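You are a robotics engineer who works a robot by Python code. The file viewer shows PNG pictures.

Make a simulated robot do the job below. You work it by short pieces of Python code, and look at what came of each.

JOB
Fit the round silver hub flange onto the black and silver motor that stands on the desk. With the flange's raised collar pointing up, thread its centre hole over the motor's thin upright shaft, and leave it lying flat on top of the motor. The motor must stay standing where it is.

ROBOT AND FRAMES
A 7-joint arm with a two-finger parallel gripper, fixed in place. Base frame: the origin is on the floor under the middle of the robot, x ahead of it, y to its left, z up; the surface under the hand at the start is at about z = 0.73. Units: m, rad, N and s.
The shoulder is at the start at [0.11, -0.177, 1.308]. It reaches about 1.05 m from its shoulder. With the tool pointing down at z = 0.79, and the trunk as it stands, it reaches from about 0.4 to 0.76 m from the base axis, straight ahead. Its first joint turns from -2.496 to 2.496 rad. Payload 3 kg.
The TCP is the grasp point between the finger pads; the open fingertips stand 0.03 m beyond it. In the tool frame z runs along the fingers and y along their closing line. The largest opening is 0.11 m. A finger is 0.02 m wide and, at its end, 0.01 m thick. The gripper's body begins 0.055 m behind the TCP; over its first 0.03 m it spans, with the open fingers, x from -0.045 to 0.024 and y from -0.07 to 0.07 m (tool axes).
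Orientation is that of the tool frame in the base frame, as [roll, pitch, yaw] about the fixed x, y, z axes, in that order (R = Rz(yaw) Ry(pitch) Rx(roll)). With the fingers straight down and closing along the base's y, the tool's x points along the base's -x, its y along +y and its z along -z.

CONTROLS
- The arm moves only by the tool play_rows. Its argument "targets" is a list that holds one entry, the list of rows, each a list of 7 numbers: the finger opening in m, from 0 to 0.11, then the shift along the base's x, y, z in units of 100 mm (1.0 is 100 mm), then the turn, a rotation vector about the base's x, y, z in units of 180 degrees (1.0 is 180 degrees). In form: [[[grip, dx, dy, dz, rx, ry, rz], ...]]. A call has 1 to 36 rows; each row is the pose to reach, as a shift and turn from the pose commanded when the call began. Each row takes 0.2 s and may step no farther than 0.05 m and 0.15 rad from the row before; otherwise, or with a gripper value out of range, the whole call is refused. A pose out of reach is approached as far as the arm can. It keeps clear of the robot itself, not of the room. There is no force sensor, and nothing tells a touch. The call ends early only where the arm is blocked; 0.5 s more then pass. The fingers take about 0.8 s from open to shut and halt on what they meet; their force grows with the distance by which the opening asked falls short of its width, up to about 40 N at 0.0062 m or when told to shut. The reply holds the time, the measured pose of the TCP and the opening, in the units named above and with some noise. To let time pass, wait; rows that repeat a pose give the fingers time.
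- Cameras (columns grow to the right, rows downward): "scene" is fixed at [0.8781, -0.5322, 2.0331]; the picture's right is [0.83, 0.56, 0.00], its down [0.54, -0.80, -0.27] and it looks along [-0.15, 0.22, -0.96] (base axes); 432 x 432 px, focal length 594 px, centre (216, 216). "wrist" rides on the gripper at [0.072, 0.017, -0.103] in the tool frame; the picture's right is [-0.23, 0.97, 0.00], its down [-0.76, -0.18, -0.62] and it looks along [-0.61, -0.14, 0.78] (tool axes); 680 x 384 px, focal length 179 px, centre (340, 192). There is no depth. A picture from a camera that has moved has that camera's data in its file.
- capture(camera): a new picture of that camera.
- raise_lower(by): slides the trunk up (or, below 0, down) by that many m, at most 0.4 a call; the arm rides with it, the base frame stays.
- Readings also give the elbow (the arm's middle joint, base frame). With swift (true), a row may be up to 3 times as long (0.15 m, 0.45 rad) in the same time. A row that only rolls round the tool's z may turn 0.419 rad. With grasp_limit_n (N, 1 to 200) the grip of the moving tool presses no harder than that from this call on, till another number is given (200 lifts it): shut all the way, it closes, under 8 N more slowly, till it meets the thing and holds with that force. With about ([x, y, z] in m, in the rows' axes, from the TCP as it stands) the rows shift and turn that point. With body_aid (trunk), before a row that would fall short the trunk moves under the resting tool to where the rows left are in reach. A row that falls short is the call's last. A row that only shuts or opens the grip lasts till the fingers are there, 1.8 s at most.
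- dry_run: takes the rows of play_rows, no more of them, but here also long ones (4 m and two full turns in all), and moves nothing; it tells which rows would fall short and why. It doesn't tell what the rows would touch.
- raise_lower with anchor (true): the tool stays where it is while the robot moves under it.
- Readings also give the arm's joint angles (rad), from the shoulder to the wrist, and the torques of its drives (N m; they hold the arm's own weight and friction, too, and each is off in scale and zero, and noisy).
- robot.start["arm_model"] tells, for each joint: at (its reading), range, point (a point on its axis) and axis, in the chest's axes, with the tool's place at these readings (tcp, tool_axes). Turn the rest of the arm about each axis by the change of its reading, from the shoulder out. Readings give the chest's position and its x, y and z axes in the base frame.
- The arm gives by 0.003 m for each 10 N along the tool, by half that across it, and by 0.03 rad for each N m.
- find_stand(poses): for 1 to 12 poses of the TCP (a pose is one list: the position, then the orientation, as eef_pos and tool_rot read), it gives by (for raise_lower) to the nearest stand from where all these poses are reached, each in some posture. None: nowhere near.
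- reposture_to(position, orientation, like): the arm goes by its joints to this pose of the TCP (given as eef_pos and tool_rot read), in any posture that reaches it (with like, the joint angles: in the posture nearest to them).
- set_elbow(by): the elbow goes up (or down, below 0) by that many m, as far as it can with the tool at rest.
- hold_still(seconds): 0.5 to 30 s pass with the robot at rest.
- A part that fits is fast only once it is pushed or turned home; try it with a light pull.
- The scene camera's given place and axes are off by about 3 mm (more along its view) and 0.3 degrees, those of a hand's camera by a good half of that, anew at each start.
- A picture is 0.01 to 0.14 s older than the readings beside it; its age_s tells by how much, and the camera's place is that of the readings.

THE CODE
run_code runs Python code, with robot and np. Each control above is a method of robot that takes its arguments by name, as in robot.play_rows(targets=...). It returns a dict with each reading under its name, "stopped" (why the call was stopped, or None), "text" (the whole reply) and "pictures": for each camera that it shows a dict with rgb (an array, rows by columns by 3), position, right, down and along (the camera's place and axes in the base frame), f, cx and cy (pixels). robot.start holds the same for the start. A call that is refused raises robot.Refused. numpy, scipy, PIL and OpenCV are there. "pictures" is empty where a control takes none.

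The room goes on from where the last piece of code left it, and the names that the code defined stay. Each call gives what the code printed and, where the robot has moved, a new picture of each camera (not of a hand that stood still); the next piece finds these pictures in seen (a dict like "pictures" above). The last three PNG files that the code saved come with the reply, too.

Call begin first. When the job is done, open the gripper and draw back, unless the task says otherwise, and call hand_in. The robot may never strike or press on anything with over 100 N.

Request:
begin()

```text
The code runs in /workdir/runs/start0.
time_s: 0.0
eef_pos: [0.724, -0.2358, 1.0797]
tool_rot: [3.14, 0.0, -3.142]
finger_gap: 0.1101
joint angles: [0.892, 0.651, -0.494, 0.077, 0.361, -0.689, 0.239]
joint torques: [-0.75, 12.07, 4.09, 1.65, -0.11, 0.15, 0.07]
elbow: [0.5115, -0.2853, 1.2815]
trunk travel left (down, up): [-0.615, 0.275]
chest position: [0.0035, -0.0022, 1.2223]
chest axes: [[1.0, 0.0, -0.0022], [0.0, 1.0, 0.0019], [0.0022, -0.0019, 1.0]]
at 0 s; pictures: scene, wrist
```

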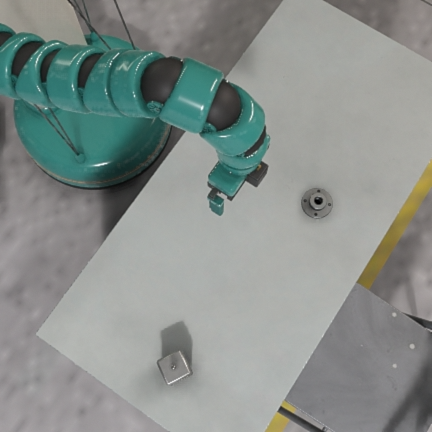

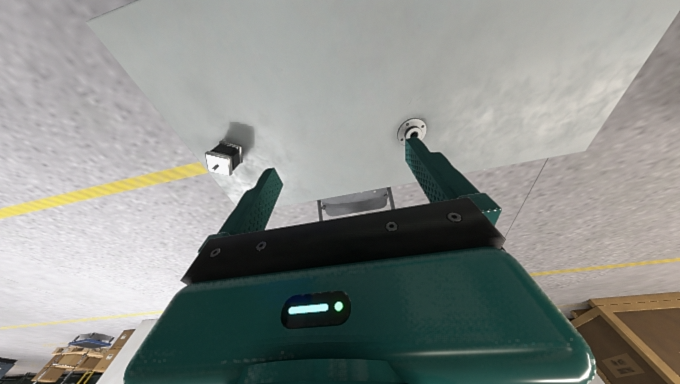

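```python
import numpy as np, cv2
from PIL import Image
s=robot.start
for k,v in s.items():
    if k!='pictures': print(k,':',v)
for c,p in s['pictures'].items():
    print(c,{k:(v if k!='rgb' else v.shape) for k,v in p.items()})
def crop(p,cx,cy,r,name,scale=8):
    im=Image.fromarray(np.asarray(p['rgb']).astype(np.uint8))
    im.crop((cx-r,cy-r,cx+r,cy+r)).resize((2*r*scale,2*r*scale),Image.BICUBIC).save(name)
sc=s['pictures']['scene']
crop(sc,317,203,30,'a.png',12)
crop(sc,175,360,40,'b.png',10)
Image.fromarray(s['pictures']['wrist']['rgb']).resize((1360,768),Image.BICUBIC).save('c.png')
```

```text
stopped : None
text : time_s: 0.0
eef_pos: [0.724, -0.2358, 1.0797]
tool_rot: [3.14, 0.0, -3.142]
finger_gap: 0.1101
joint angles: [0.892, 0.651, -0.494, 0.077, 0.361, -0.689, 0.239]
joint torques: [-0.75, 12.07, 4.09, 1.65, -0.11, 0.15, 0.07]
elbow: [0.5115, -0.2853, 1.2815]
trunk travel left (down, up): [-0.615, 0.275]
chest position: [0.0035, -0.0022, 1.2223]
chest axes: [[1.0, 0.0, -0.0022], [0.0, 1.0, 0.0019], [0.0022, -0.0019, 1.0]]
time_s : 0.0
eef_pos : [0.724, -0.2358, 1.0797]
tool_rot : [3.14, 0.0, -3.142]
finger_gap : 0.1101
joint angles : [0.892, 0.651, -0.494, 0.077, 0.361, -0.689, 0.239]
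joint torques : [-0.75, 12.07, 4.09, 1.65, -0.11, 0.15, 0.07]
elbow : [0.5115, -0.2853, 1.2815]
trunk travel left (down, up) : [-0.615, 0.275]
chest position : [0.0035, -0.0022, 1.2223]
chest axes : [[1.0, 0.0, -0.0022], [0.0, 1.0, 0.0019], [0.0022, -0.0019, 1.0]]
arm_model : {'at': [0.89221, 0.65136, -0.49358, 0.07662, 0.36181, -0.68871, 0.23824], 'range': [[-2.46091, 2.46091], [-0.41888, 0.64577], [-0.62832, 0.62832], [-0.29671, 0.64577], [-2.86234, 2.86234], [-0.68068, 0.68068], [-3.00197, 3.00197]], 'point': [[0.1072, -0.1746, 0.0857], [0.1717, -0.2546, -0.0681], [0.267, -0.3236, -0.0219], [0.5101, -0.2823, 0.0594], [0.5657, -0.2687, 0.0905], [0.7187, -0.2316, 0.0562], [0.7189, -0.2318, -0.0038]], 'axis': [[0.0022, -0.0019, -1.0], [-2.3353, -1.8832, -0.0014], [0.4737, -0.586, -1.8526], [0.2243, -3.7909, 1.2564], [0.8532, 0.2089, 0.4779], [0.708, -2.9152, 0.0101], [0.0035, -0.0026, -1.0]], 'slides': [False, False, False, False, False, False, False], 'tcp': [0.7194, -0.2321, -0.1388], 'tool_axes': [[-1.0, 0.0, -0.0035], [0.0, 1.0, -0.0026], [0.0035, -0.0026, -1.0]]}
scene {'position': array([ 0.8781, -0.5322,  2.0331]), 'right': array([0.8308, 0.5566, 0.    ]), 'down': array([ 0.5367, -0.8011, -0.265 ]), 'along': array([-0.1475,  0.2201, -0.9643]), 'f': 593.5, 'cx': 216.0, 'cy': 216.0, 'age_s': 0.096, 'rgb': (432, 432, 3)}
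wrist {'position': array([ 0.6522, -0.2192,  1.1844]), 'right': array([0.2268, 0.9739, 0.0016]), 'down': array([ 0.7624, -0.1785,  0.622 ]), 'along': array([ 0.6061, -0.1398, -0.783 ]), 'f': 178.6, 'cx': 340.0, 'cy': 192.0, 'age_s': 0.033, 'rgb': (384, 680, 3)}
at 0 s; pictures: a.png, b.png, c.png
```

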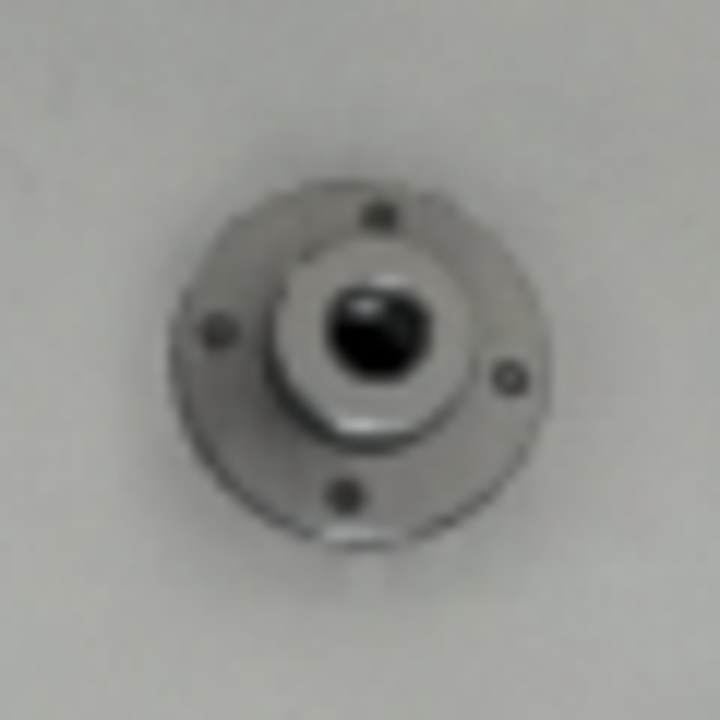

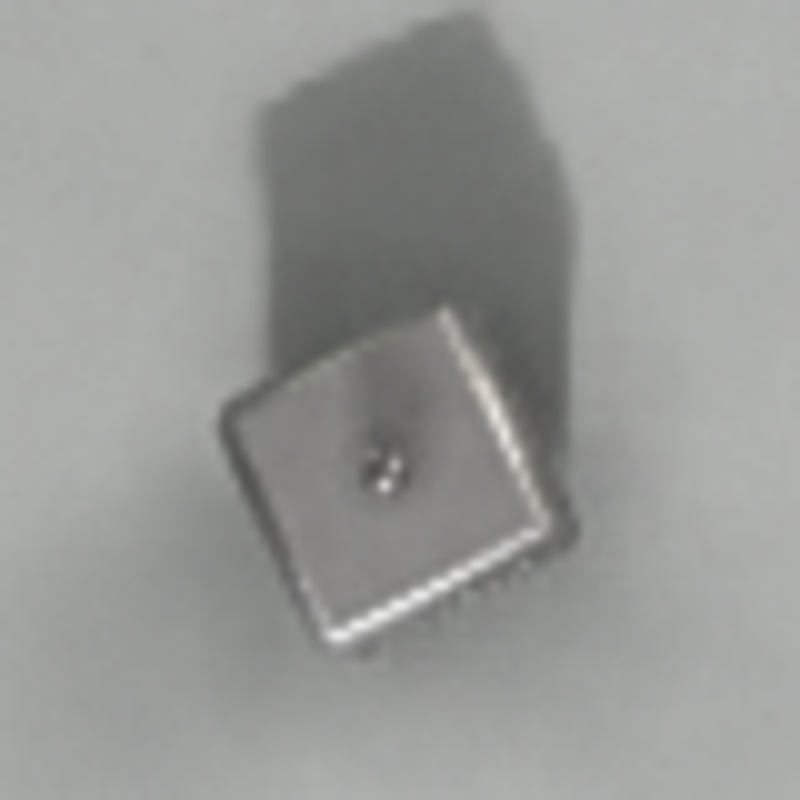

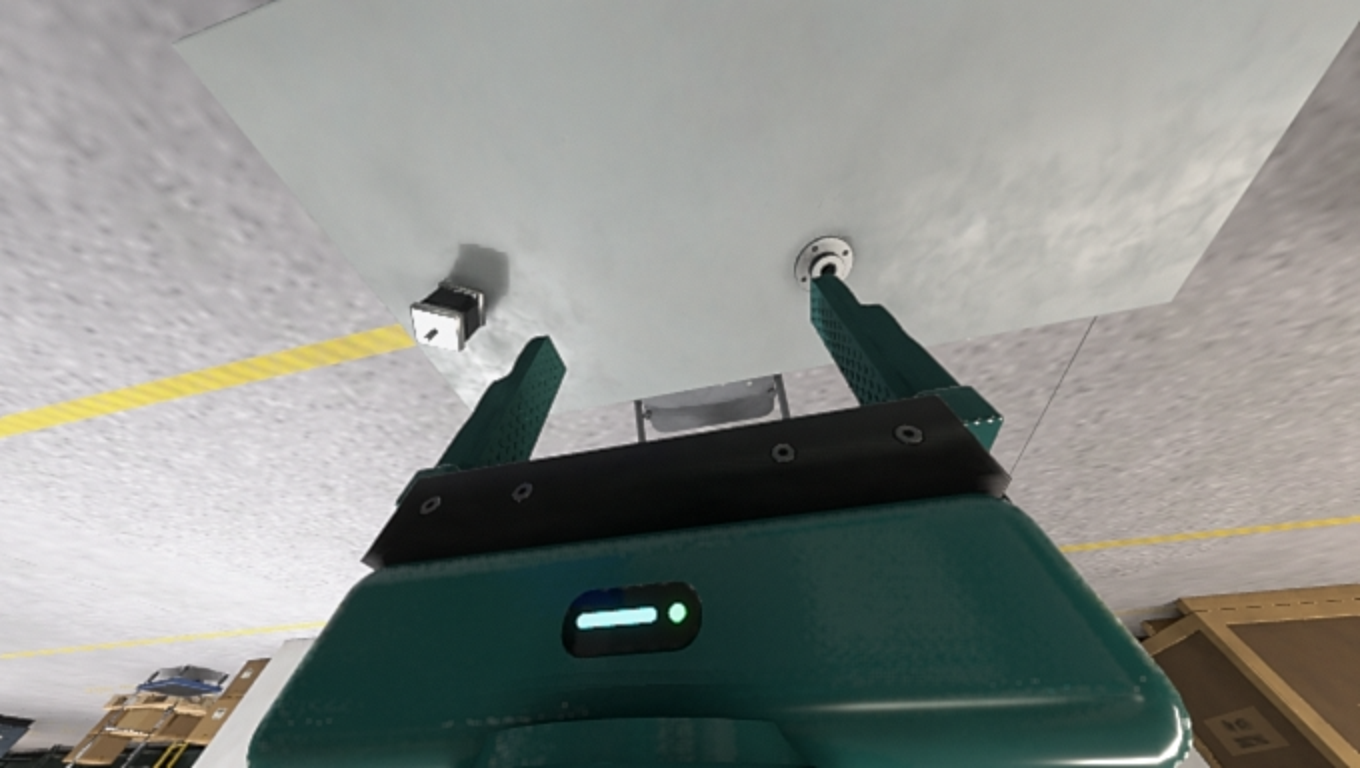

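```python
from scipy.spatial.transform import Rotation as Rot
def ray(p,u,v):
    d=np.array(p['along'])+np.array(p['right'])*(u-p['cx'])/p['f']+np.array(p['down'])*(v-p['cy'])/p['f']
    return np.array(p['position']),d/np.linalg.norm(d)
def onz(p,u,v,z):
    o,d=ray(p,u,v); return o+d*(z-o[2])/d[2]
def proj(p,X):
    X=np.asarray(X)-np.array(p['position'])
    z=X@np.array(p['along'])
    return np.stack([p['cx']+p['f']*(X@np.array(p['right']))/z,p['cy']+p['f']*(X@np.array(p['down']))/z],-1)
def tri(rays):
    A=np.zeros((3,3));b=np.zeros(3)
    for o,d in rays:
        M=np.eye(3)-np.outer(d,d);A+=M;b+=M@o
    X=np.linalg.solve(A,b)
    return X,[np.linalg.norm(np.cross(X-o,d)) for o,d in rays]
wr=s['pictures']['wrist']
print('flange',tri([ray(sc,317,203.3),ray(wr,412.3,130.5)]))
print('flange on .73',onz(sc,317,203.3,.735),onz(wr,412.3,130.5,.735))
print('motor',tri([ray(sc,173.5,367.2),ray(wr,218,164.5)]))
print('desk corner',tri([ray(sc,37,334),ray(wr,87,21)]))
for q in [(157.3,362.5),(179.7,351),(190.5,372.5),(168.2,384)]: print(onz(sc,*q,.80))
print(onz(sc,301,203,.735),onz(sc,333,203,.735))
```

```text
flange (array([ 0.85415112, -0.07503194,  0.72093798]), [np.float64(0.00263257081233289), np.float64(0.002632570812332783)])
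flange on .73 [ 0.85426533 -0.08268228  0.735     ] [ 0.84854172 -0.07673408  0.735     ]
motor (array([ 0.79605421, -0.55970346,  0.80036705]), [np.float64(0.002134703858070405), np.float64(0.0021347038580701245)])
desk corner (array([ 0.50302947, -0.67012897,  0.72274517]), [np.float64(0.0003279754133610715), np.float64(0.00032797541336093705)])
[ 0.76171239 -0.57135233  0.8       ]
[ 0.78635105 -0.5275841   0.8       ]
[ 0.82841093 -0.55015272  0.8       ]
[ 0.80395814 -0.59329391  0.8       ]
[ 0.8235617  -0.10239277  0.735     ] [ 0.88422748 -0.06174932  0.735     ]
at 0 s; pictures: none, as the robot has not moved
```

```python
D=[np.pi,0,np.pi]
for poses in ([[0.854,-0.078,0.755]+D],[[0.796,-0.56,0.83]+D],[[0.796,-0.56,0.92]+D],[[0.854,-0.078,0.755]+D,[0.854,-0.078,0.92]+D,[0.796,-0.56,0.83]+D,[0.796,-0.56,0.92]+D]):
    try:
        r=robot.find_stand(poses=poses); print(r['text'])
    except Exception as e: print(e)
```

```text
by: None
by: None
by: None
by: None
at 0 s; pictures: scene, wrist
```

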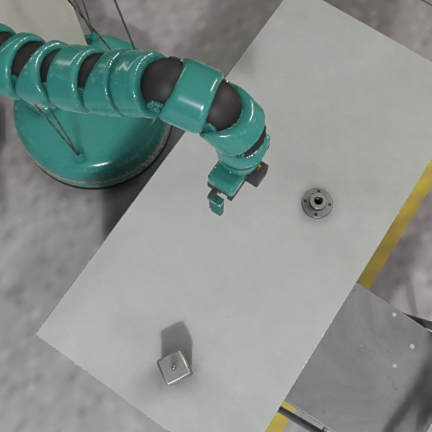

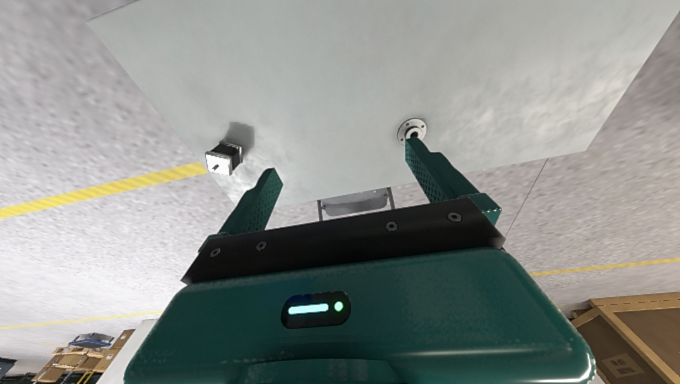

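```python
R0=Rot.from_euler('xyz',[np.pi,0,np.pi])
def Rt(tilt,az):  # deg; the tool leans outward by tilt toward azimuth az
    return Rot.from_euler('z',az,degrees=True)*Rot.from_euler('y',-tilt,degrees=True)*R0
def pose(p,R): return [float(x) for x in p]+[float(x) for x in R.as_euler('xyz')]
print(Rt(30,0).as_matrix().round(2))
import time
for tilt in (10,20,30,40,50,60):
    out=[]
    t=time.time()
    for p,az in (([0.854,-0.078,0.755],7),([0.796,-0.56,0.83],-29),([0.796,-0.56,0.90],-29)):
        r=robot.find_stand(poses=[pose(p,Rt(tilt,az))]); out.append(r['text'])
    print(tilt,out,time.time()-t)
```

```text
[[-0.87  0.    0.5 ]
 [ 0.    1.    0.  ]
 [-0.5   0.   -0.87]]
10 ['by: None', 'by: None', 'by: None'] 0.8172307014465332
20 ['by: -0.3', 'by: None', 'by: None'] 0.7816817760467529
30 ['by: -0.2', 'by: -0.3', 'by: -0.2'] 0.8106698989868164
40 ['by: -0.2', 'by: -0.2', 'by: -0.1'] 0.8435249328613281
50 ['by: -0.1', 'by: -0.1', 'by: -0.1'] 0.8020124435424805
60 ['by: -0.1', 'by: -0.1', 'by: 0.0'] 0.8338139057159424
at 0 s; pictures: scene, wrist
```

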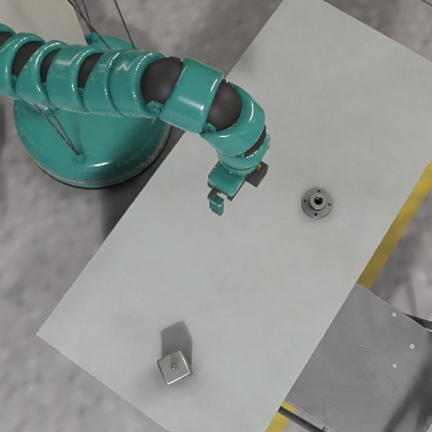

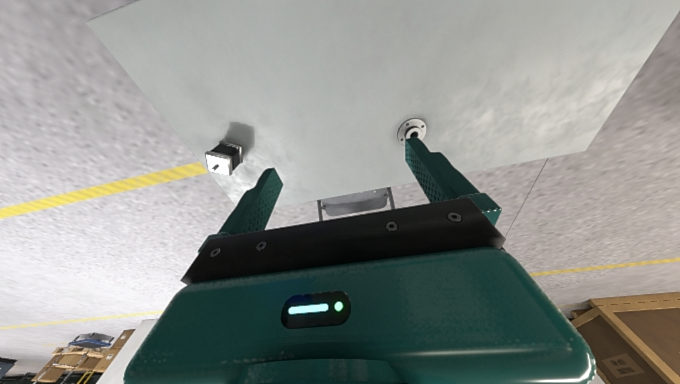

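```python
def Rf(tilt,az): return Rt(tilt,az)*Rot.from_euler('z',np.pi)
for tilt in (30,35,40,45):
  for daz in (-15,0,15):
    out=[]
    for RR in (Rt,Rf):
        ps=[pose([0.854,-0.078,0.765],RR(tilt,7+daz)),pose([0.854,-0.078,0.90],RR(tilt,7+daz)),pose([0.796,-0.56,0.83],RR(tilt,-29+daz)),pose([0.796,-0.56,0.92],RR(tilt,-29+daz))]
        out.append(robot.find_stand(poses=ps)['text'])
    print(tilt,daz,out)
```

```text
30 -15 ['by: -0.2', 'by: -0.2']
30 0 ['by: -0.2', 'by: -0.2']
30 15 ['by: -0.2', 'by: -0.2']
35 -15 ['by: -0.2', 'by: -0.2']
35 0 ['by: -0.2', 'by: -0.2']
35 15 ['by: -0.2', 'by: -0.2']
40 -15 ['by: -0.2', 'by: -0.2']
40 0 ['by: -0.2', 'by: -0.2']
40 15 ['by: -0.2', 'by: -0.2']
45 -15 ['by: -0.2', 'by: -0.2']
45 0 ['by: -0.1', 'by: -0.1']
45 15 ['by: -0.1', 'by: -0.1']
at 0 s; pictures: scene, wrist
```

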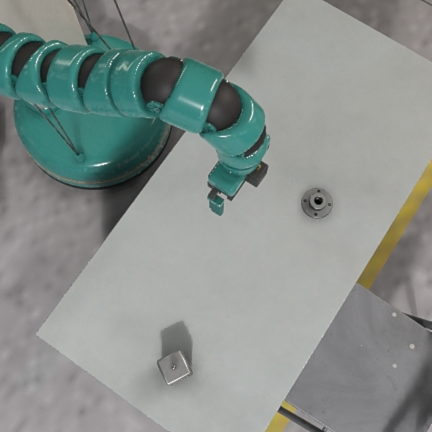

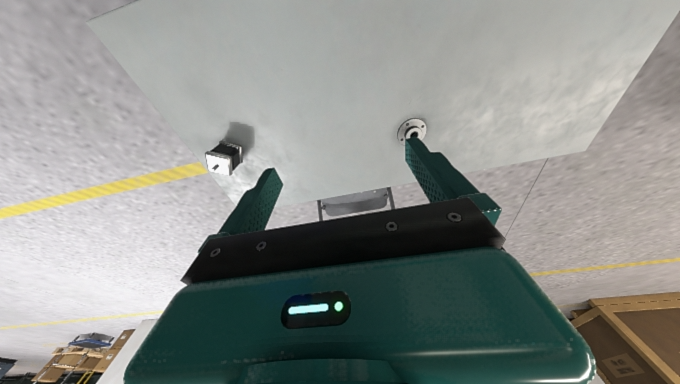

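```python
st={'p':np.array(s['eef_pos']),'R':Rot.from_euler('xyz',s['tool_rot']),'g':0.11}
def meas(r): return np.array(r['eef_pos']),Rot.from_euler('xyz',r['tool_rot'])
def mkrows(p,R,g=None,step=0.025,astep=0.1,nmin=1,hold=0):
    g=st['g'] if g is None else g
    dp=np.asarray(p)-st['p']; rv=(R*st['R'].inv()).as_rotvec()
    n=int(max(nmin,np.ceil(np.linalg.norm(dp)/step),np.ceil(np.linalg.norm(rv)/astep)))
    rows=[[float(g)]+list(map(float,dp*10*(i/n)))+list(map(float,rv/np.pi*(i/n))) for i in range(1,n+1)]
    return rows+[rows[-1]]*hold
last={}
def rep(r):
    p,R=meas(r)
    print('pos',p,'err mm',((p-st['p'])*1000).round(1),'rot err deg',np.degrees((R*st['R'].inv()).as_rotvec()).round(2),'gap',r['finger_gap'],'stopped',r['stopped'])
    print('  q',r['joint angles'],'tq',r['joint torques'],'chest',r['chest position'],'elbow',r['elbow'])
def go(p,R=None,g=None,dry=False,kw={},**k):
    R=st['R'] if R is None else R
    rows=mkrows(p,R,g,**k)
    if dry:
        r=robot.dry_run(targets=[rows]); print(r['text']); return r
    r=robot.play_rows(targets=[rows],**kw)
    st['p']=np.array(p,float); st['R']=R
    if g is not None: st['g']=g
    last['r']=r
    rep(r)
    if r['stopped']: print(r['text'])
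    return r
go([0.82,-0.2,1.13],Rt(35,0),dry=True)
```

```text
every row is in reach
at 0 s; pictures: scene, wrist
```

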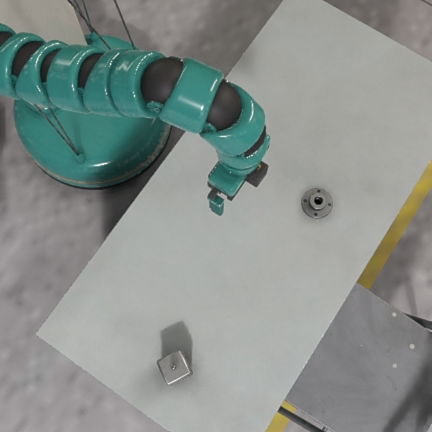

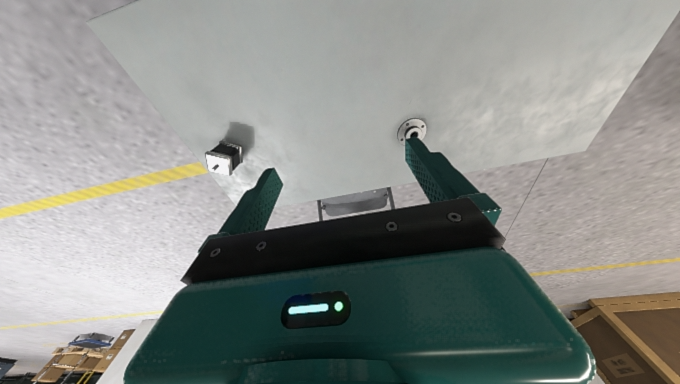

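```python
go([0.82,-0.2,1.13],Rt(35,0))
r=robot.raise_lower(by=-0.2); print(r['text'])
st['p']=st['p']+[0,0,-0.2]
rep(r)
```

```text
pos [ 0.8188 -0.2011  1.1312] err mm [-1.2 -1.1  1.2] rot err deg [-0.12  0.11 -0.12] gap 0.1101 stopped None
  q [0.997, 0.623, -0.606, 0.138, 0.108, -0.543, 0.326] tq [-1.0, 9.79, 3.66, 2.35, -0.51, 0.64, 0.1] chest [0.0024, -0.0021, 1.203] elbow [0.4932, -0.2621, 1.2401]
time_s: 4.6
eef_pos: [0.8193, -0.1998, 1.0878]
tool_rot: [-3.139, 0.609, 3.141]
finger_gap: 0.1101
joint angles: [1.012, 0.604, -0.627, 0.141, 0.054, -0.539, 0.321]
joint torques: [-0.61, 9.97, 2.85, 2.42, -0.51, 0.69, 0.08]
elbow: [0.4918, -0.2634, 1.1983]
out of reach, approached as far as the arm can: row 1
trunk travel left (down, up): [-0.568, 0.322]
chest position: [0.0025, -0.0029, 1.176]
chest axes: [[1.0, 0.0, -0.0021], [0.0, 1.0, 0.0019], [0.0021, -0.0019, 1.0]]
pos [ 0.8193 -0.1998  1.0878] err mm [ -0.7   0.2 157.8] rot err deg [-0.12  0.11 -0.12] gap 0.1101 stopped None
  q [1.012, 0.604, -0.627, 0.141, 0.054, -0.539, 0.321] tq [-0.61, 9.97, 2.85, 2.42, -0.51, 0.69, 0.08] chest [0.0025, -0.0029, 1.176] elbow [0.4918, -0.2634, 1.1983]
at 5 s; pictures: scene, wrist
```

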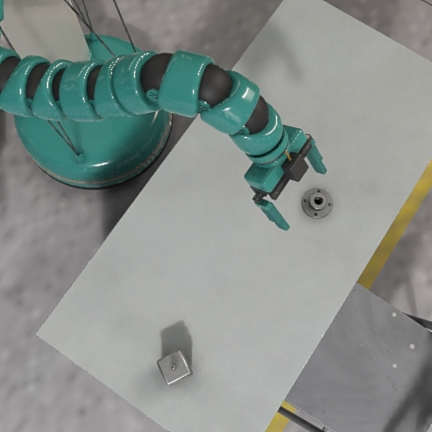

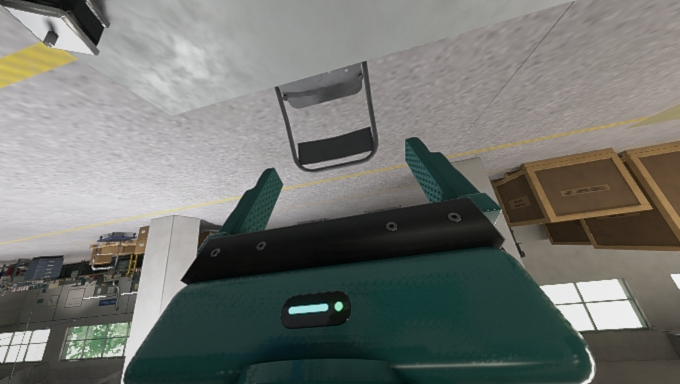

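```python
st['p']=np.array([0.8195,-0.2,1.088])
go([0.87,-0.2,1.088],Rt(35,0))
r=robot.raise_lower(by=-0.15); print(r['text'])
```

```text
pos [ 0.869  -0.2002  1.0893] err mm [-1.  -0.2  1.3] rot err deg [-0.12  0.22 -0.05] gap 0.1101 stopped None
  q [0.724, 0.644, -0.438, 0.079, 0.152, -0.503, 0.244] tq [-1.33, 13.64, 3.91, 3.02, -0.45, 0.31, 0.07] chest [0.0029, -0.0018, 1.1555] elbow [0.5286, -0.2474, 1.2142]
time_s: 8.0
eef_pos: [0.8692, -0.199, 0.938]
tool_rot: [-3.137, 0.611, 3.141]
finger_gap: 0.1101
joint angles: [0.724, 0.644, -0.44, 0.077, 0.154, -0.501, 0.246]
joint torques: [-0.16, 14.22, 3.37, 2.53, -0.47, 0.62, 0.03]
elbow: [0.5308, -0.2463, 1.066]
trunk travel left (down, up): [-0.398, 0.492]
chest position: [0.0029, -0.0022, 1.0057]
chest axes: [[1.0, 0.0, -0.0023], [0.0, 1.0, 0.0017], [0.0023, -0.0017, 1.0]]
at 8 s; pictures: scene, wrist
```

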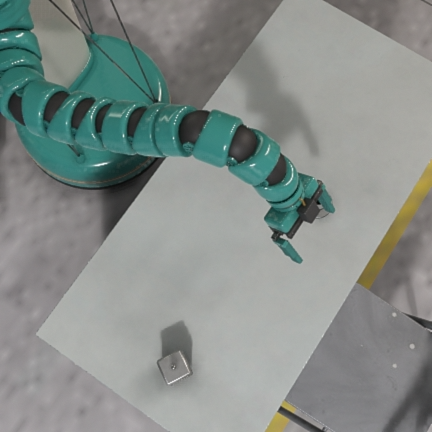

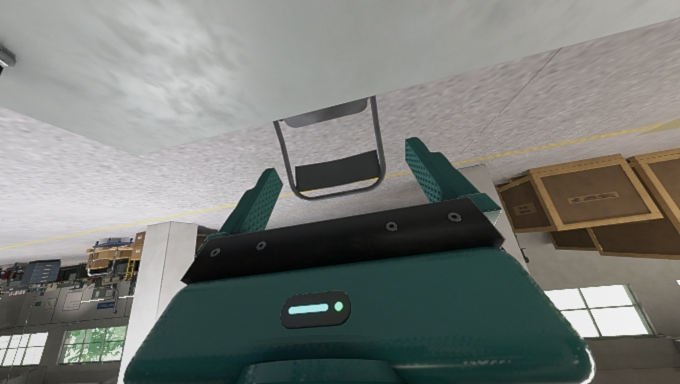

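```python
st['p']=np.array([0.8695,-0.1995,0.938])
go([0.854,-0.078,0.83],Rt(35,0),dry=True)
r=go([0.854,-0.078,0.83],Rt(35,0))
views=[]
def snap(name=None):
    p=robot.capture(camera='wrist')['pictures']['wrist']; views.append(p); return p
def zoom(p,X,r,name,scale=None):
    u,v=proj(p,X); u=int(round(u));v=int(round(v)); scale=scale or max(1,int(450/r))
    crop(p,u,v,r,name,scale); print(name,'origin',u-r,v-r,'scale',scale)
p=snap(); zoom(p,[0.854,-0.078,0.735],60,'a.png')
```

```text
every row is in reach
pos [ 0.8528 -0.0798  0.8321] err mm [-1.2 -1.8  2.1] rot err deg [-0.22 -0.01 -0.24] gap 0.1101 stopped None
  q [0.686, 0.597, -0.562, 0.08, -0.08, -0.48, 0.473] tq [-1.54, 12.06, 2.39, 2.86, -0.66, 0.55, 0.11] chest [0.0022, -0.0012, 0.9754] elbow [0.5216, -0.1744, 0.9808]
a.png origin 268 20 scale 7
at 10 s; pictures: scene, wrist, a.png
```

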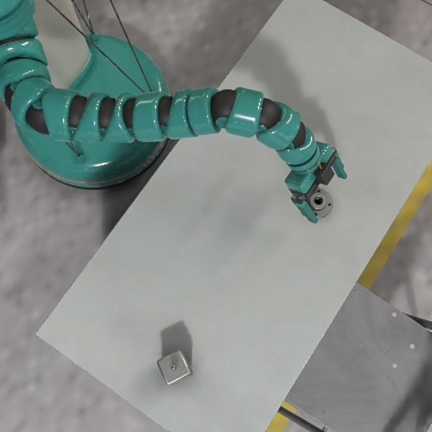

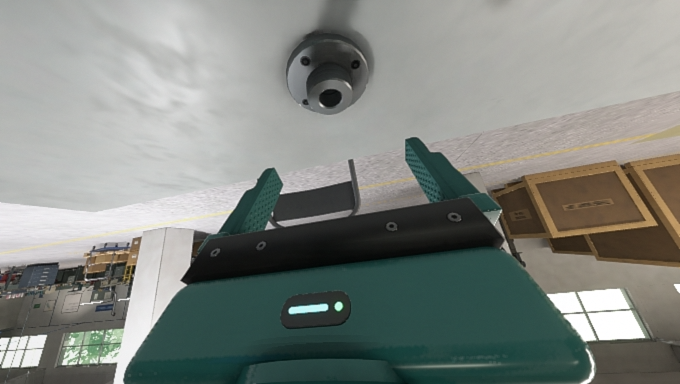

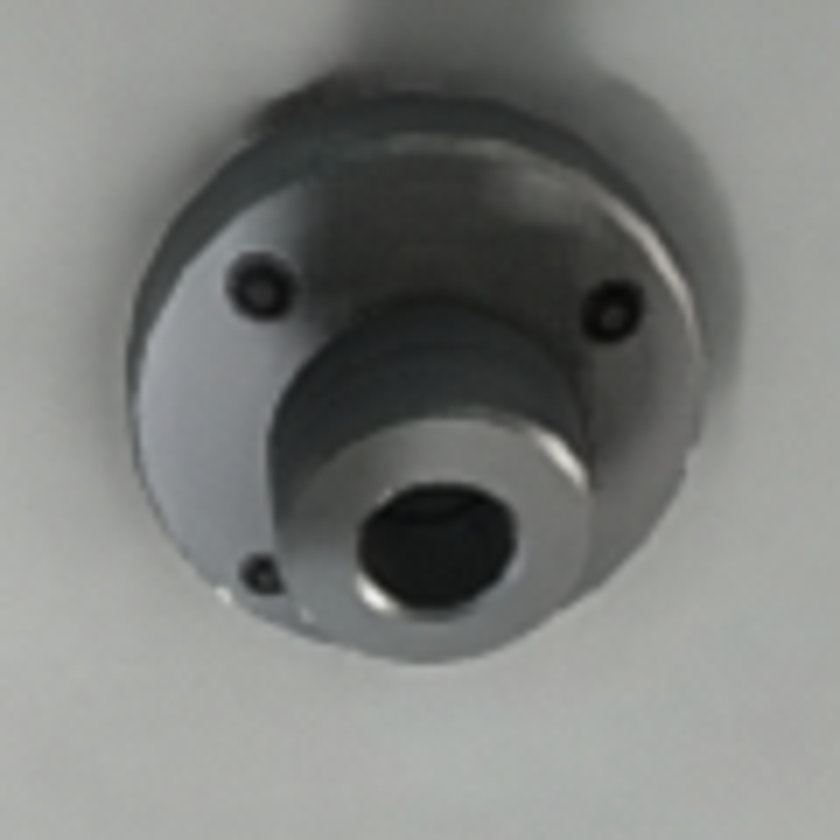

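```python
go([0.85,-0.16,0.80],Rt(35,0),hold=1)
p=snap(); zoom(p,[0.854,-0.078,0.735],60,'a.png')
go([0.84,-0.16,0.90],Rt(30,0),hold=1)
p=snap(); zoom(p,[0.854,-0.078,0.735],60,'b.png')
go([0.82,-0.48,0.90],Rt(35,-25),dry=True)
```

```text
pos [ 0.8486 -0.1586  0.8005] err mm [-1.4  1.4  0.5] rot err deg [-0.12 -0.07 -0.06] gap 0.1101 stopped None
  q [0.904, 0.56, -0.625, 0.091, -0.113, -0.466, 0.363] tq [-0.92, 11.46, 1.03, 2.41, -0.45, 0.67, 0.04] chest [0.0021, -0.0017, 0.9753] elbow [0.5095, -0.2255, 0.9512]
a.png origin 372 31 scale 7
pos [ 0.8382 -0.16    0.9005] err mm [-1.8  0.   0.5] rot err deg [-0.18 -0.2  -0.01] gap 0.1101 stopped None
  q [0.693, 0.606, -0.466, 0.134, 0.058, -0.581, 0.302] tq [-1.14, 13.46, 2.47, 2.46, -0.37, 0.56, 0.08] chest [0.0021, -0.0014, 0.9754] elbow [0.531, -0.224, 1.0184]
b.png origin 340 -24 scale 7
every row is in reach
at 12 s; pictures: scene, wrist, a.png, b.png
```

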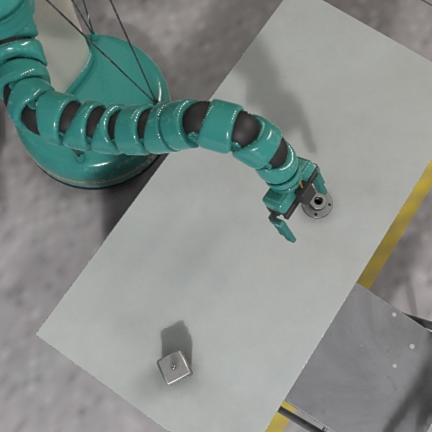

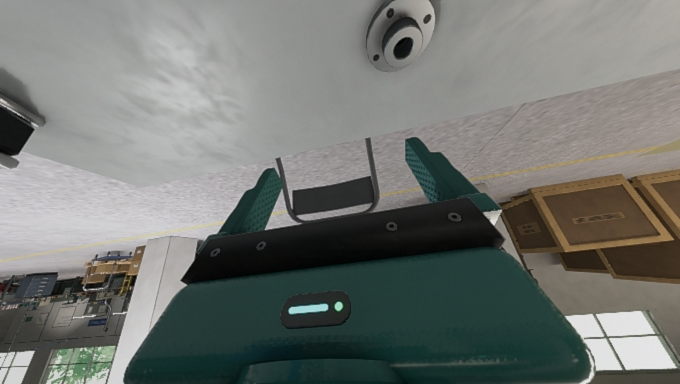

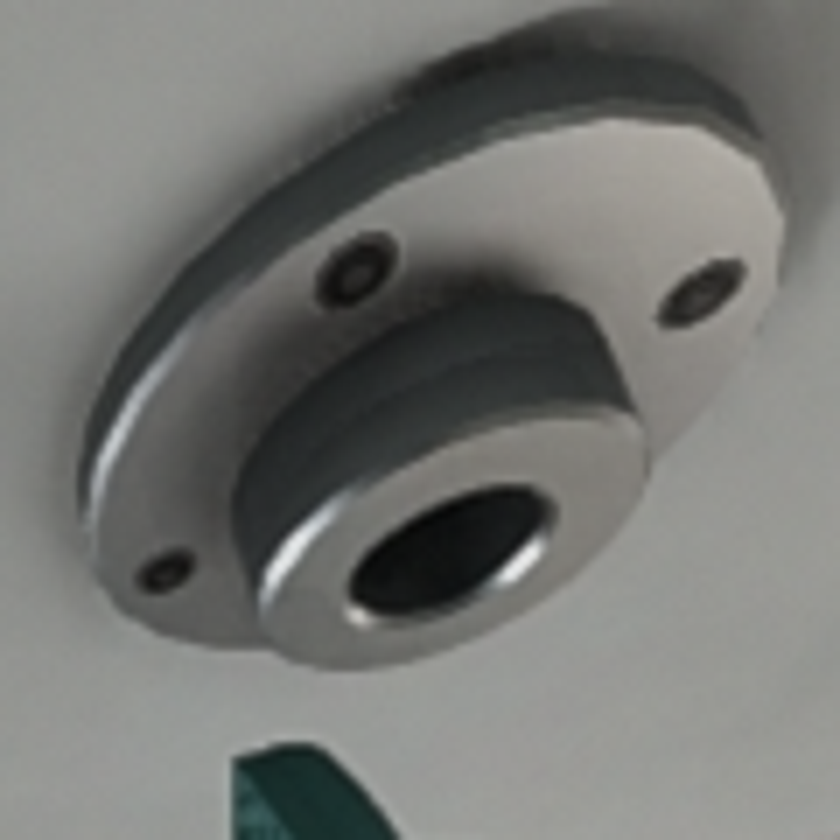

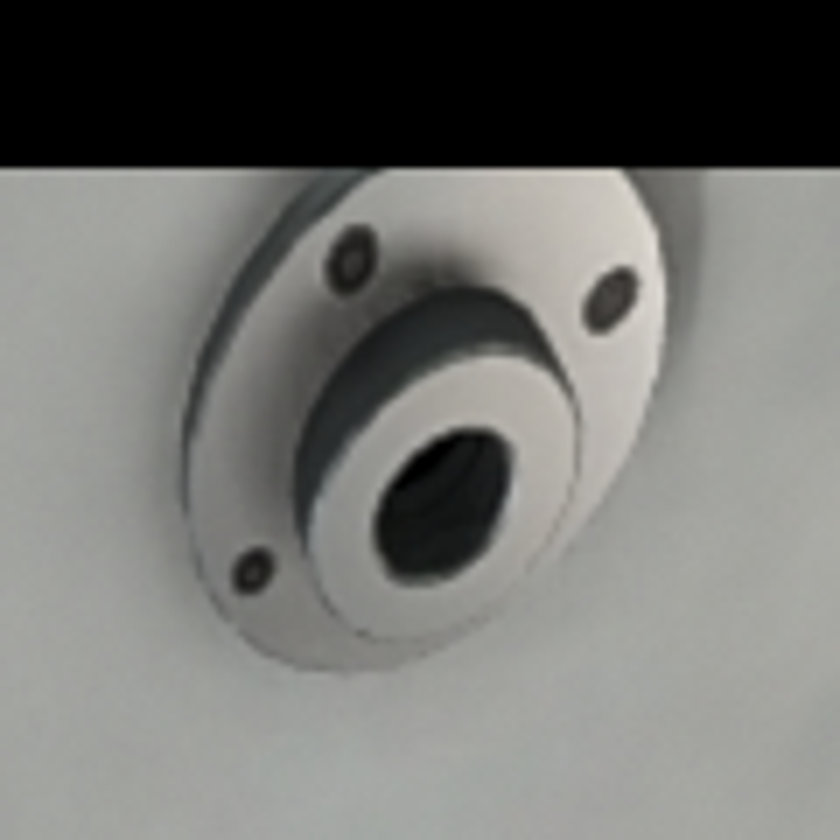

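```python
orig=[(268,20),(372,31),(340,-24)]
def px(i,x,y): return orig[i][0]+x/7,orig[i][1]+y/7
feat={'bolt1':[(261,288),(357,270),(352,260)],'bolt2':[(613,312),(702,293),(611,300)],'bolt3':[(263,574),(166,571),(253,571)],'bore':[(437,549),(452,553),(444,506)]}
F={}
for k,v in feat.items():
    X,e=tri([ray(views[i],*px(i,*v[i])) for i in range(3)]); F[k]=X; print(k,X.round(4),np.round(e,4))
print('centre',(F['bolt2']+F['bolt3'])/2)
zc=F['bore'][2]; zp=F['bolt1'][2]
print('bore dia',np.linalg.norm(onz(views[0],*px(0,357,552),zc)-onz(views[0],*px(0,517,545),zc)))
print('collar dia',np.linalg.norm(onz(views[0],*px(0,274,545),zc)-onz(views[0],*px(0,595,530),zc)))
print('plate dia',np.linalg.norm(onz(views[0],*px(0,132,410),zp)-onz(views[0],*px(0,706,385),zp)))
go([0.82,-0.48,0.90],Rt(35,-25),hold=1)
p=snap(); zoom(p,[0.796,-0.56,0.79],75,'a.png')
```

```text
bolt1 [ 0.832  -0.0903  0.7354] [0.0009 0.0007 0.0006]
bolt2 [ 0.8461 -0.0525  0.7352] [0.0009 0.0006 0.0004]
bolt3 [ 0.869  -0.1045  0.7359] [0.0009 0.0008 0.0007]
bore [ 0.8571 -0.0783  0.7513] [0.0009 0.0007 0.0003]
centre [ 0.85757422 -0.07853729  0.73557343]
bore dia 0.019995817827633783
collar dia 0.03968176621795571
plate dia 0.07054487773112222
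pos [ 0.8204 -0.4784  0.9042] err mm [0.4 1.6 4.2] rot err deg [-0.04  0.32  0.04] gap 0.1101 stopped None
  q [0.869, 0.574, -0.319, 0.148, -0.04, -0.564, 0.208] tq [0.1, 17.09, 1.07, 2.13, -0.48, 0.67, 0.1] chest [0.0027, -0.0015, 0.9765] elbow [0.5047, -0.3841, 0.9994]
a.png origin 174 24 scale 6
at 16 s; pictures: scene, wrist, a.png
```

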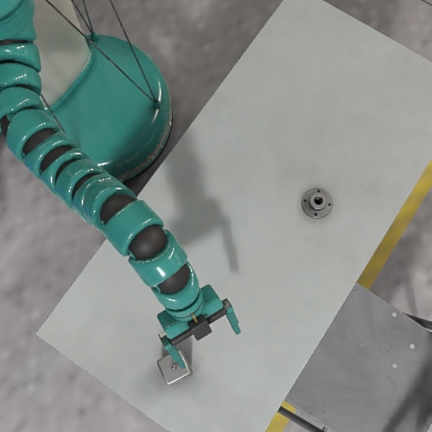

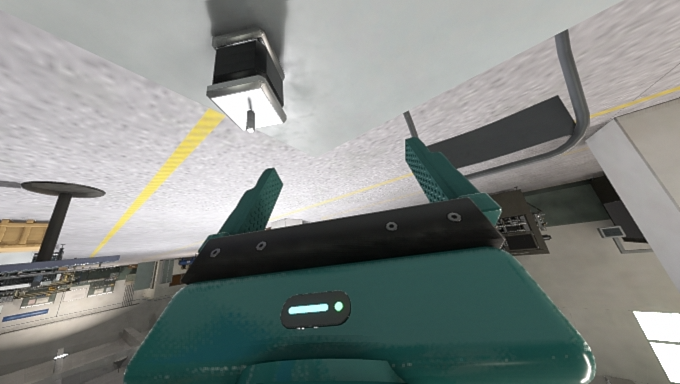

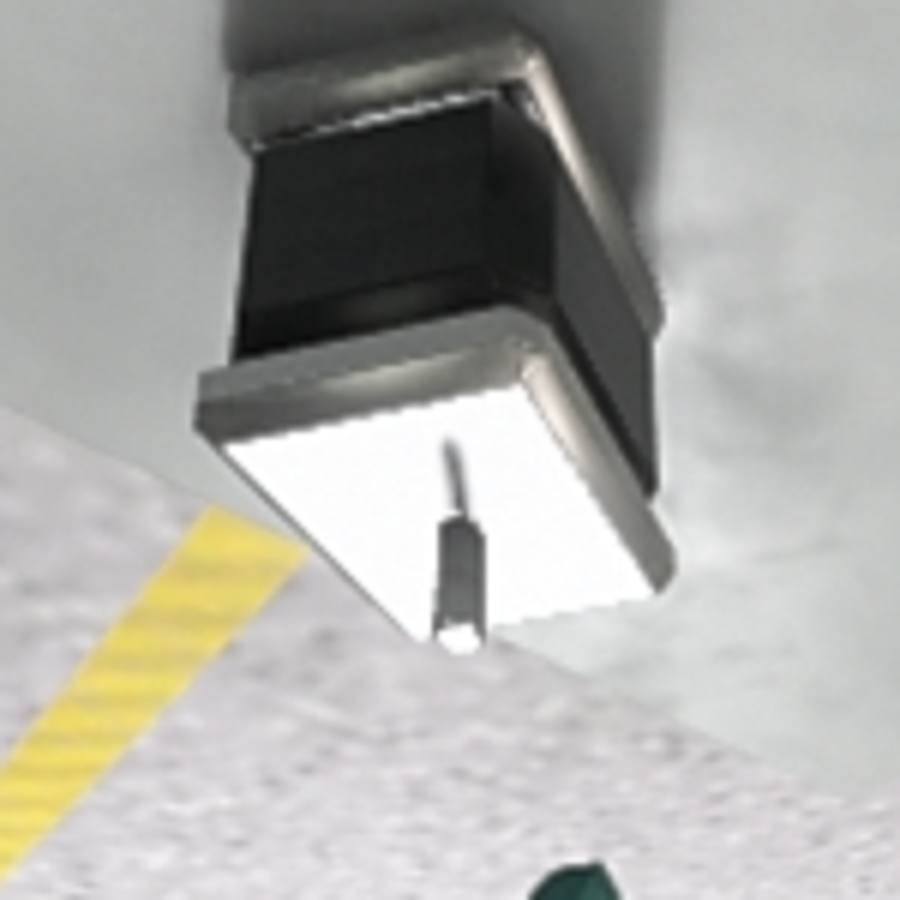

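```python
go([0.78,-0.60,0.90],Rt(35,-30),dry=True)
go([0.78,-0.60,0.90],Rt(35,-30),hold=1)
p=snap(); zoom(p,[0.796,-0.56,0.79],75,'a.png')
```

```text
every row is in reach
pos [ 0.7814 -0.5986  0.9028] err mm [1.4 1.4 2.8] rot err deg [-0.27  0.15  0.01] gap 0.1101 stopped None
  q [0.862, 0.59, -0.194, 0.117, 0.031, -0.538, 0.077] tq [-0.35, 18.09, 0.53, 1.97, -0.29, 0.71, 0.09] chest [0.0008, -0.0035, 0.9703] elbow [0.4822, -0.4398, 1.0081]
a.png origin 296 -31 scale 6
at 18 s; pictures: scene, wrist, a.png
```

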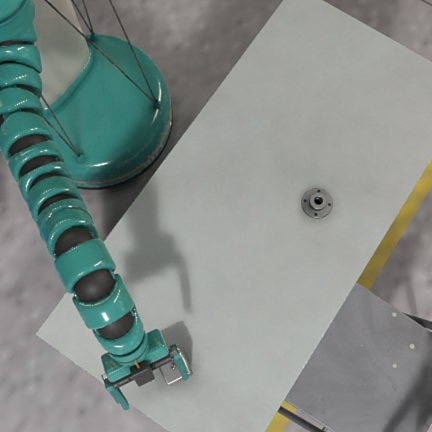

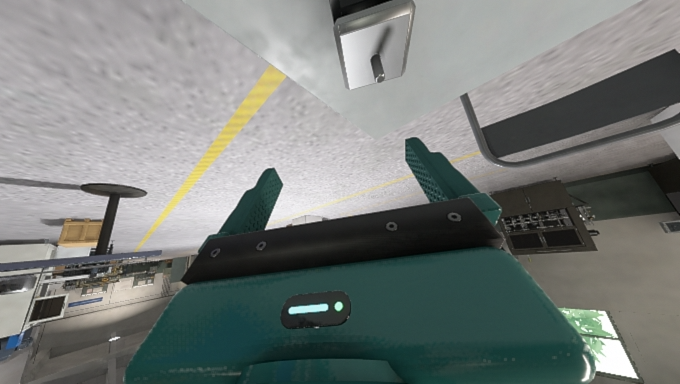

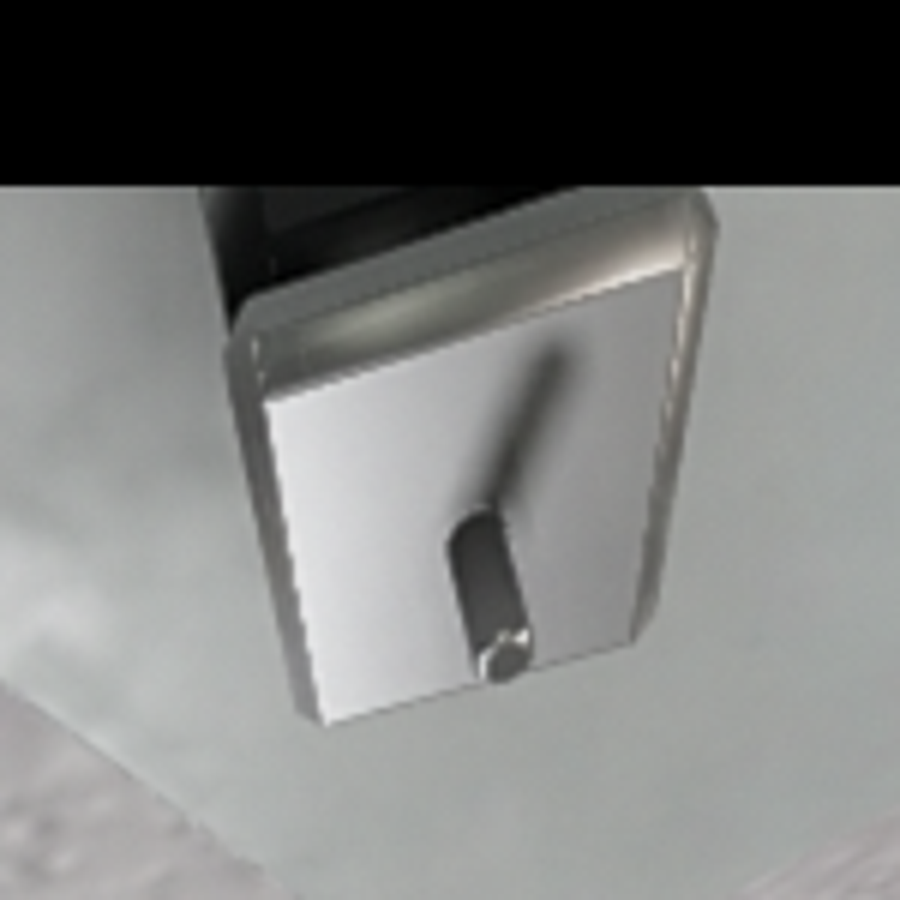

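```python
o2={3:(174,24),4:(296,-31)}
def px2(i,x,y): return o2[i][0]+x/6,o2[i][1]+y/6
feat={'c1':[(224,447),(266,402)],'c2':[(522,383),(682,268)],'c3':[(657,592),(631,641)],'tip':[(459,639),(505,660)],'base':[(461,530),(477,537)]}
M={}
for k,v in feat.items():
    X,e=tri([ray(views[i],*px2(i,*v[i-3])) for i in (3,4)]); M[k]=X; print(k,X.round(4),np.round(e,4))
print((M['c1']+M['c3'])/2, np.linalg.norm(M['c1']-M['c2']),np.linalg.norm(M['c3']-M['c2']))
print('shaft dia',np.linalg.norm(onz(views[4],*px2(4,476,660),M['tip'][2])-onz(views[4],*px2(4,533,650),M['tip'][2])))
go([0.85,-0.30,0.95],Rt(35,-10),hold=1)
for sg in (1,-1):
    ax=st['R'].as_matrix()[:,2]
    rows=[[0.11,0,0,0]+list(map(float,ax*sg*i/16)) for i in range(1,17)]
    print(sg,robot.dry_run(targets=[rows])['text'])
```

```text
c1 [ 0.7667 -0.5701  0.8041] [0.0005 0.0005]
c2 [ 0.7897 -0.5285  0.804 ] [0.0004 0.0004]
c3 [ 0.8312 -0.5515  0.8038] [0.0004 0.0004]
tip [ 0.7982 -0.5602  0.827 ] [0.0005 0.0005]
base [ 0.7978 -0.5598  0.8059] [0.0004 0.0004]
[ 0.79898592 -0.5607774   0.80390837] 0.04745837650356662 0.04747952168151807
shaft dia 0.007252962222059385
pos [ 0.8506 -0.2995  0.9503] err mm [0.6 0.5 0.3] rot err deg [-0.04  0.23 -0.11] gap 0.1101 stopped None
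  q [0.684, 0.597, -0.344, 0.162, 0.017, -0.597, 0.215] tq [-0.91, 15.79, 1.79, 2.64, -0.34, 0.49, 0.11] chest [0.0033, -0.0024, 0.981] elbow [0.53, -0.2884, 1.0298]
1 every row is in reach
-1 every row is in reach
at 21 s; pictures: scene, wrist
```

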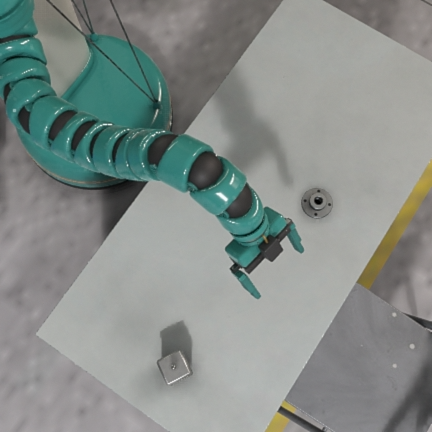

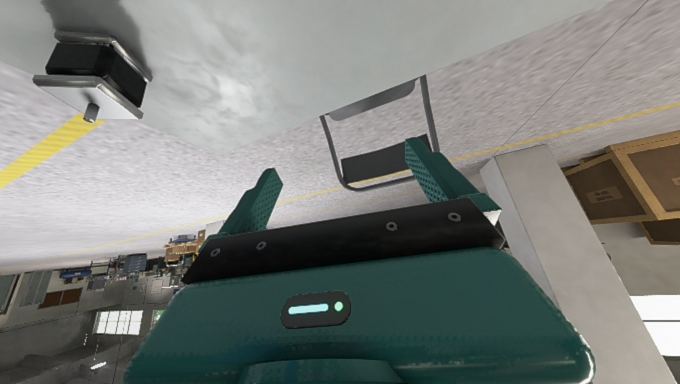

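```python
ax=st['R'].as_matrix()[:,2]
rows=[[0.11,0,0,0]+list(map(float,-ax*i/16)) for i in range(1,17)]
r=robot.play_rows(targets=[rows]); st['R']=Rf(35,-10); rep(r); print(r['text'])
```

```text
pos [ 0.8518 -0.2987  0.9511] err mm [1.8 1.3 1.1] rot err deg [ 0.07 -0.02  0.08] gap 0.1101 stopped None
  q [0.827, 0.66, -0.414, 0.091, 0.166, -0.534, -2.859] tq [-0.28, 14.2, 4.13, 2.31, -0.51, 0.66, 0.11] chest [0.0032, -0.0023, 0.981] elbow [0.5135, -0.2991, 1.0638]
time_s: 24.8
eef_pos: [0.8518, -0.2987, 0.9511]
tool_rot: [-3.14, -0.611, -0.174]
finger_gap: 0.1101
joint angles: [0.827, 0.66, -0.414, 0.091, 0.166, -0.534, -2.859]
joint torques: [-0.28, 14.2, 4.13, 2.31, -0.51, 0.66, 0.11]
elbow: [0.5135, -0.2991, 1.0638]
joints allow a turn about the tool's z of: [6.283, 0.0]
trunk travel left (down, up): [-0.373, 0.517]
chest position: [0.0032, -0.0023, 0.981]
chest axes: [[1.0, 0.0, -0.0022], [0.0, 1.0, 0.002], [0.0022, -0.002, 1.0]]
at 25 s; pictures: scene, wrist
```

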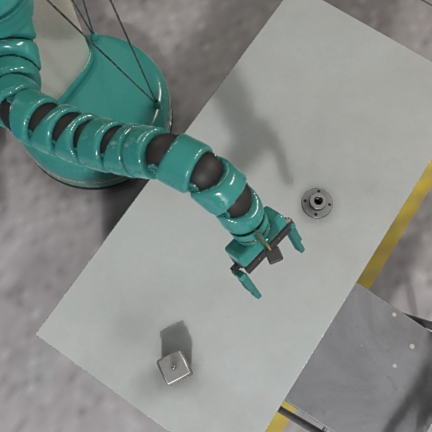

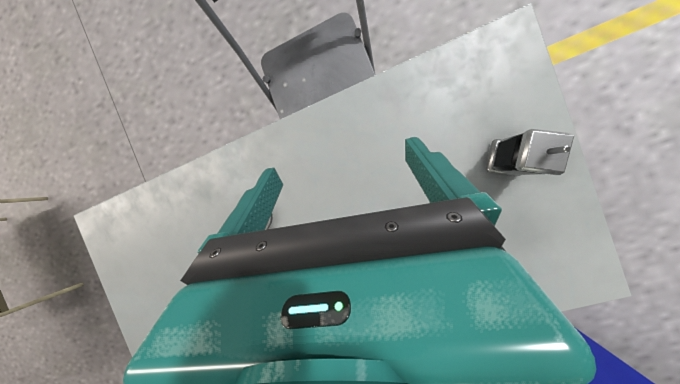

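```python
for az in (-30,-20,-10):
    print(az); go([0.786,-0.556,0.83],Rf(35,az),dry=True)
go([0.843,-0.078,0.77],Rf(35,0),dry=True)
go([0.843,-0.078,0.77],Rf(35,10),dry=True)
```

```text
-30
every row is in reach
-20
would fall short: row 11, 12 (row 11: joint 2, 7 at its end (1 is at the shoulder); short by 0.024 m and 0.017 rad; another posture of the arm reaches the last pose; with body_aid the robot looks for a place from which the rows are in reach)
-10
would fall short: row 7, 8, 9, 10, 11, 12 (row 7: joint 2, 7 at its end (1 is at the shoulder); short by 0.025 m and 0.017 rad; another posture of the arm reaches the last pose; with body_aid the robot looks for a place from which the rows are in reach)
every row is in reach
every row is in reach
at 25 s; pictures: scene, wrist
```

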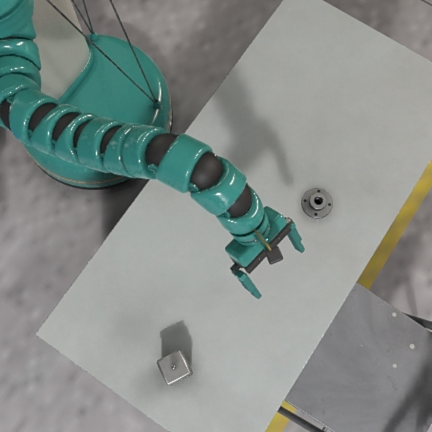

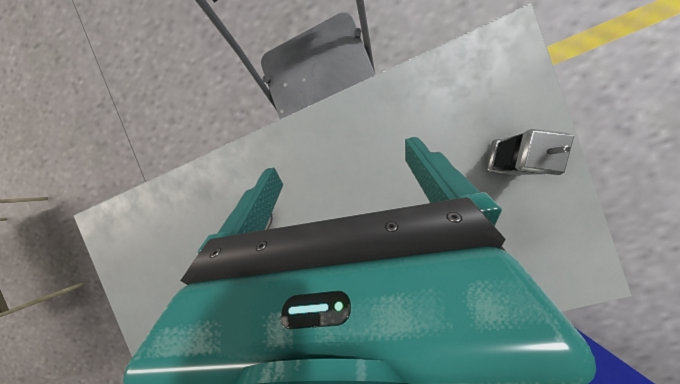

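```python
r=go([0.790,-0.552,0.90],Rf(35,-45),dry=True)
r=go([0.790,-0.552,0.90],Rf(35,-45),hold=1)
p=snap(); zoom(p,[0.7985,-0.5605,0.81],50,'a.png')
print(proj(p,M['tip']),proj(p,M['c1']),proj(p,M['c2']),proj(p,M['c3']))
r=go([0.790,-0.552,0.83],Rf(35,-45),dry=True)
```

```text
every row is in reach
pos [ 0.7891 -0.5526  0.9012] err mm [-0.9 -0.6  1.2] rot err deg [ 0.31 -0.32  0.17] gap 0.1101 stopped None
  q [1.026, 0.648, -0.38, 0.047, -0.049, -0.499, -2.597] tq [-0.56, 15.67, 2.89, 2.84, -0.77, 0.58, 0.03] chest [0.0031, -0.0029, 0.981] elbow [0.4851, -0.4023, 1.0449]
a.png origin 298 121 scale 9
[346.48814205 170.60050968] [373.89325123 179.11371118] [339.75369089 195.88826526] [323.15848547 162.44278715]
every row is in reach
at 28 s; pictures: scene, wrist, a.png
```

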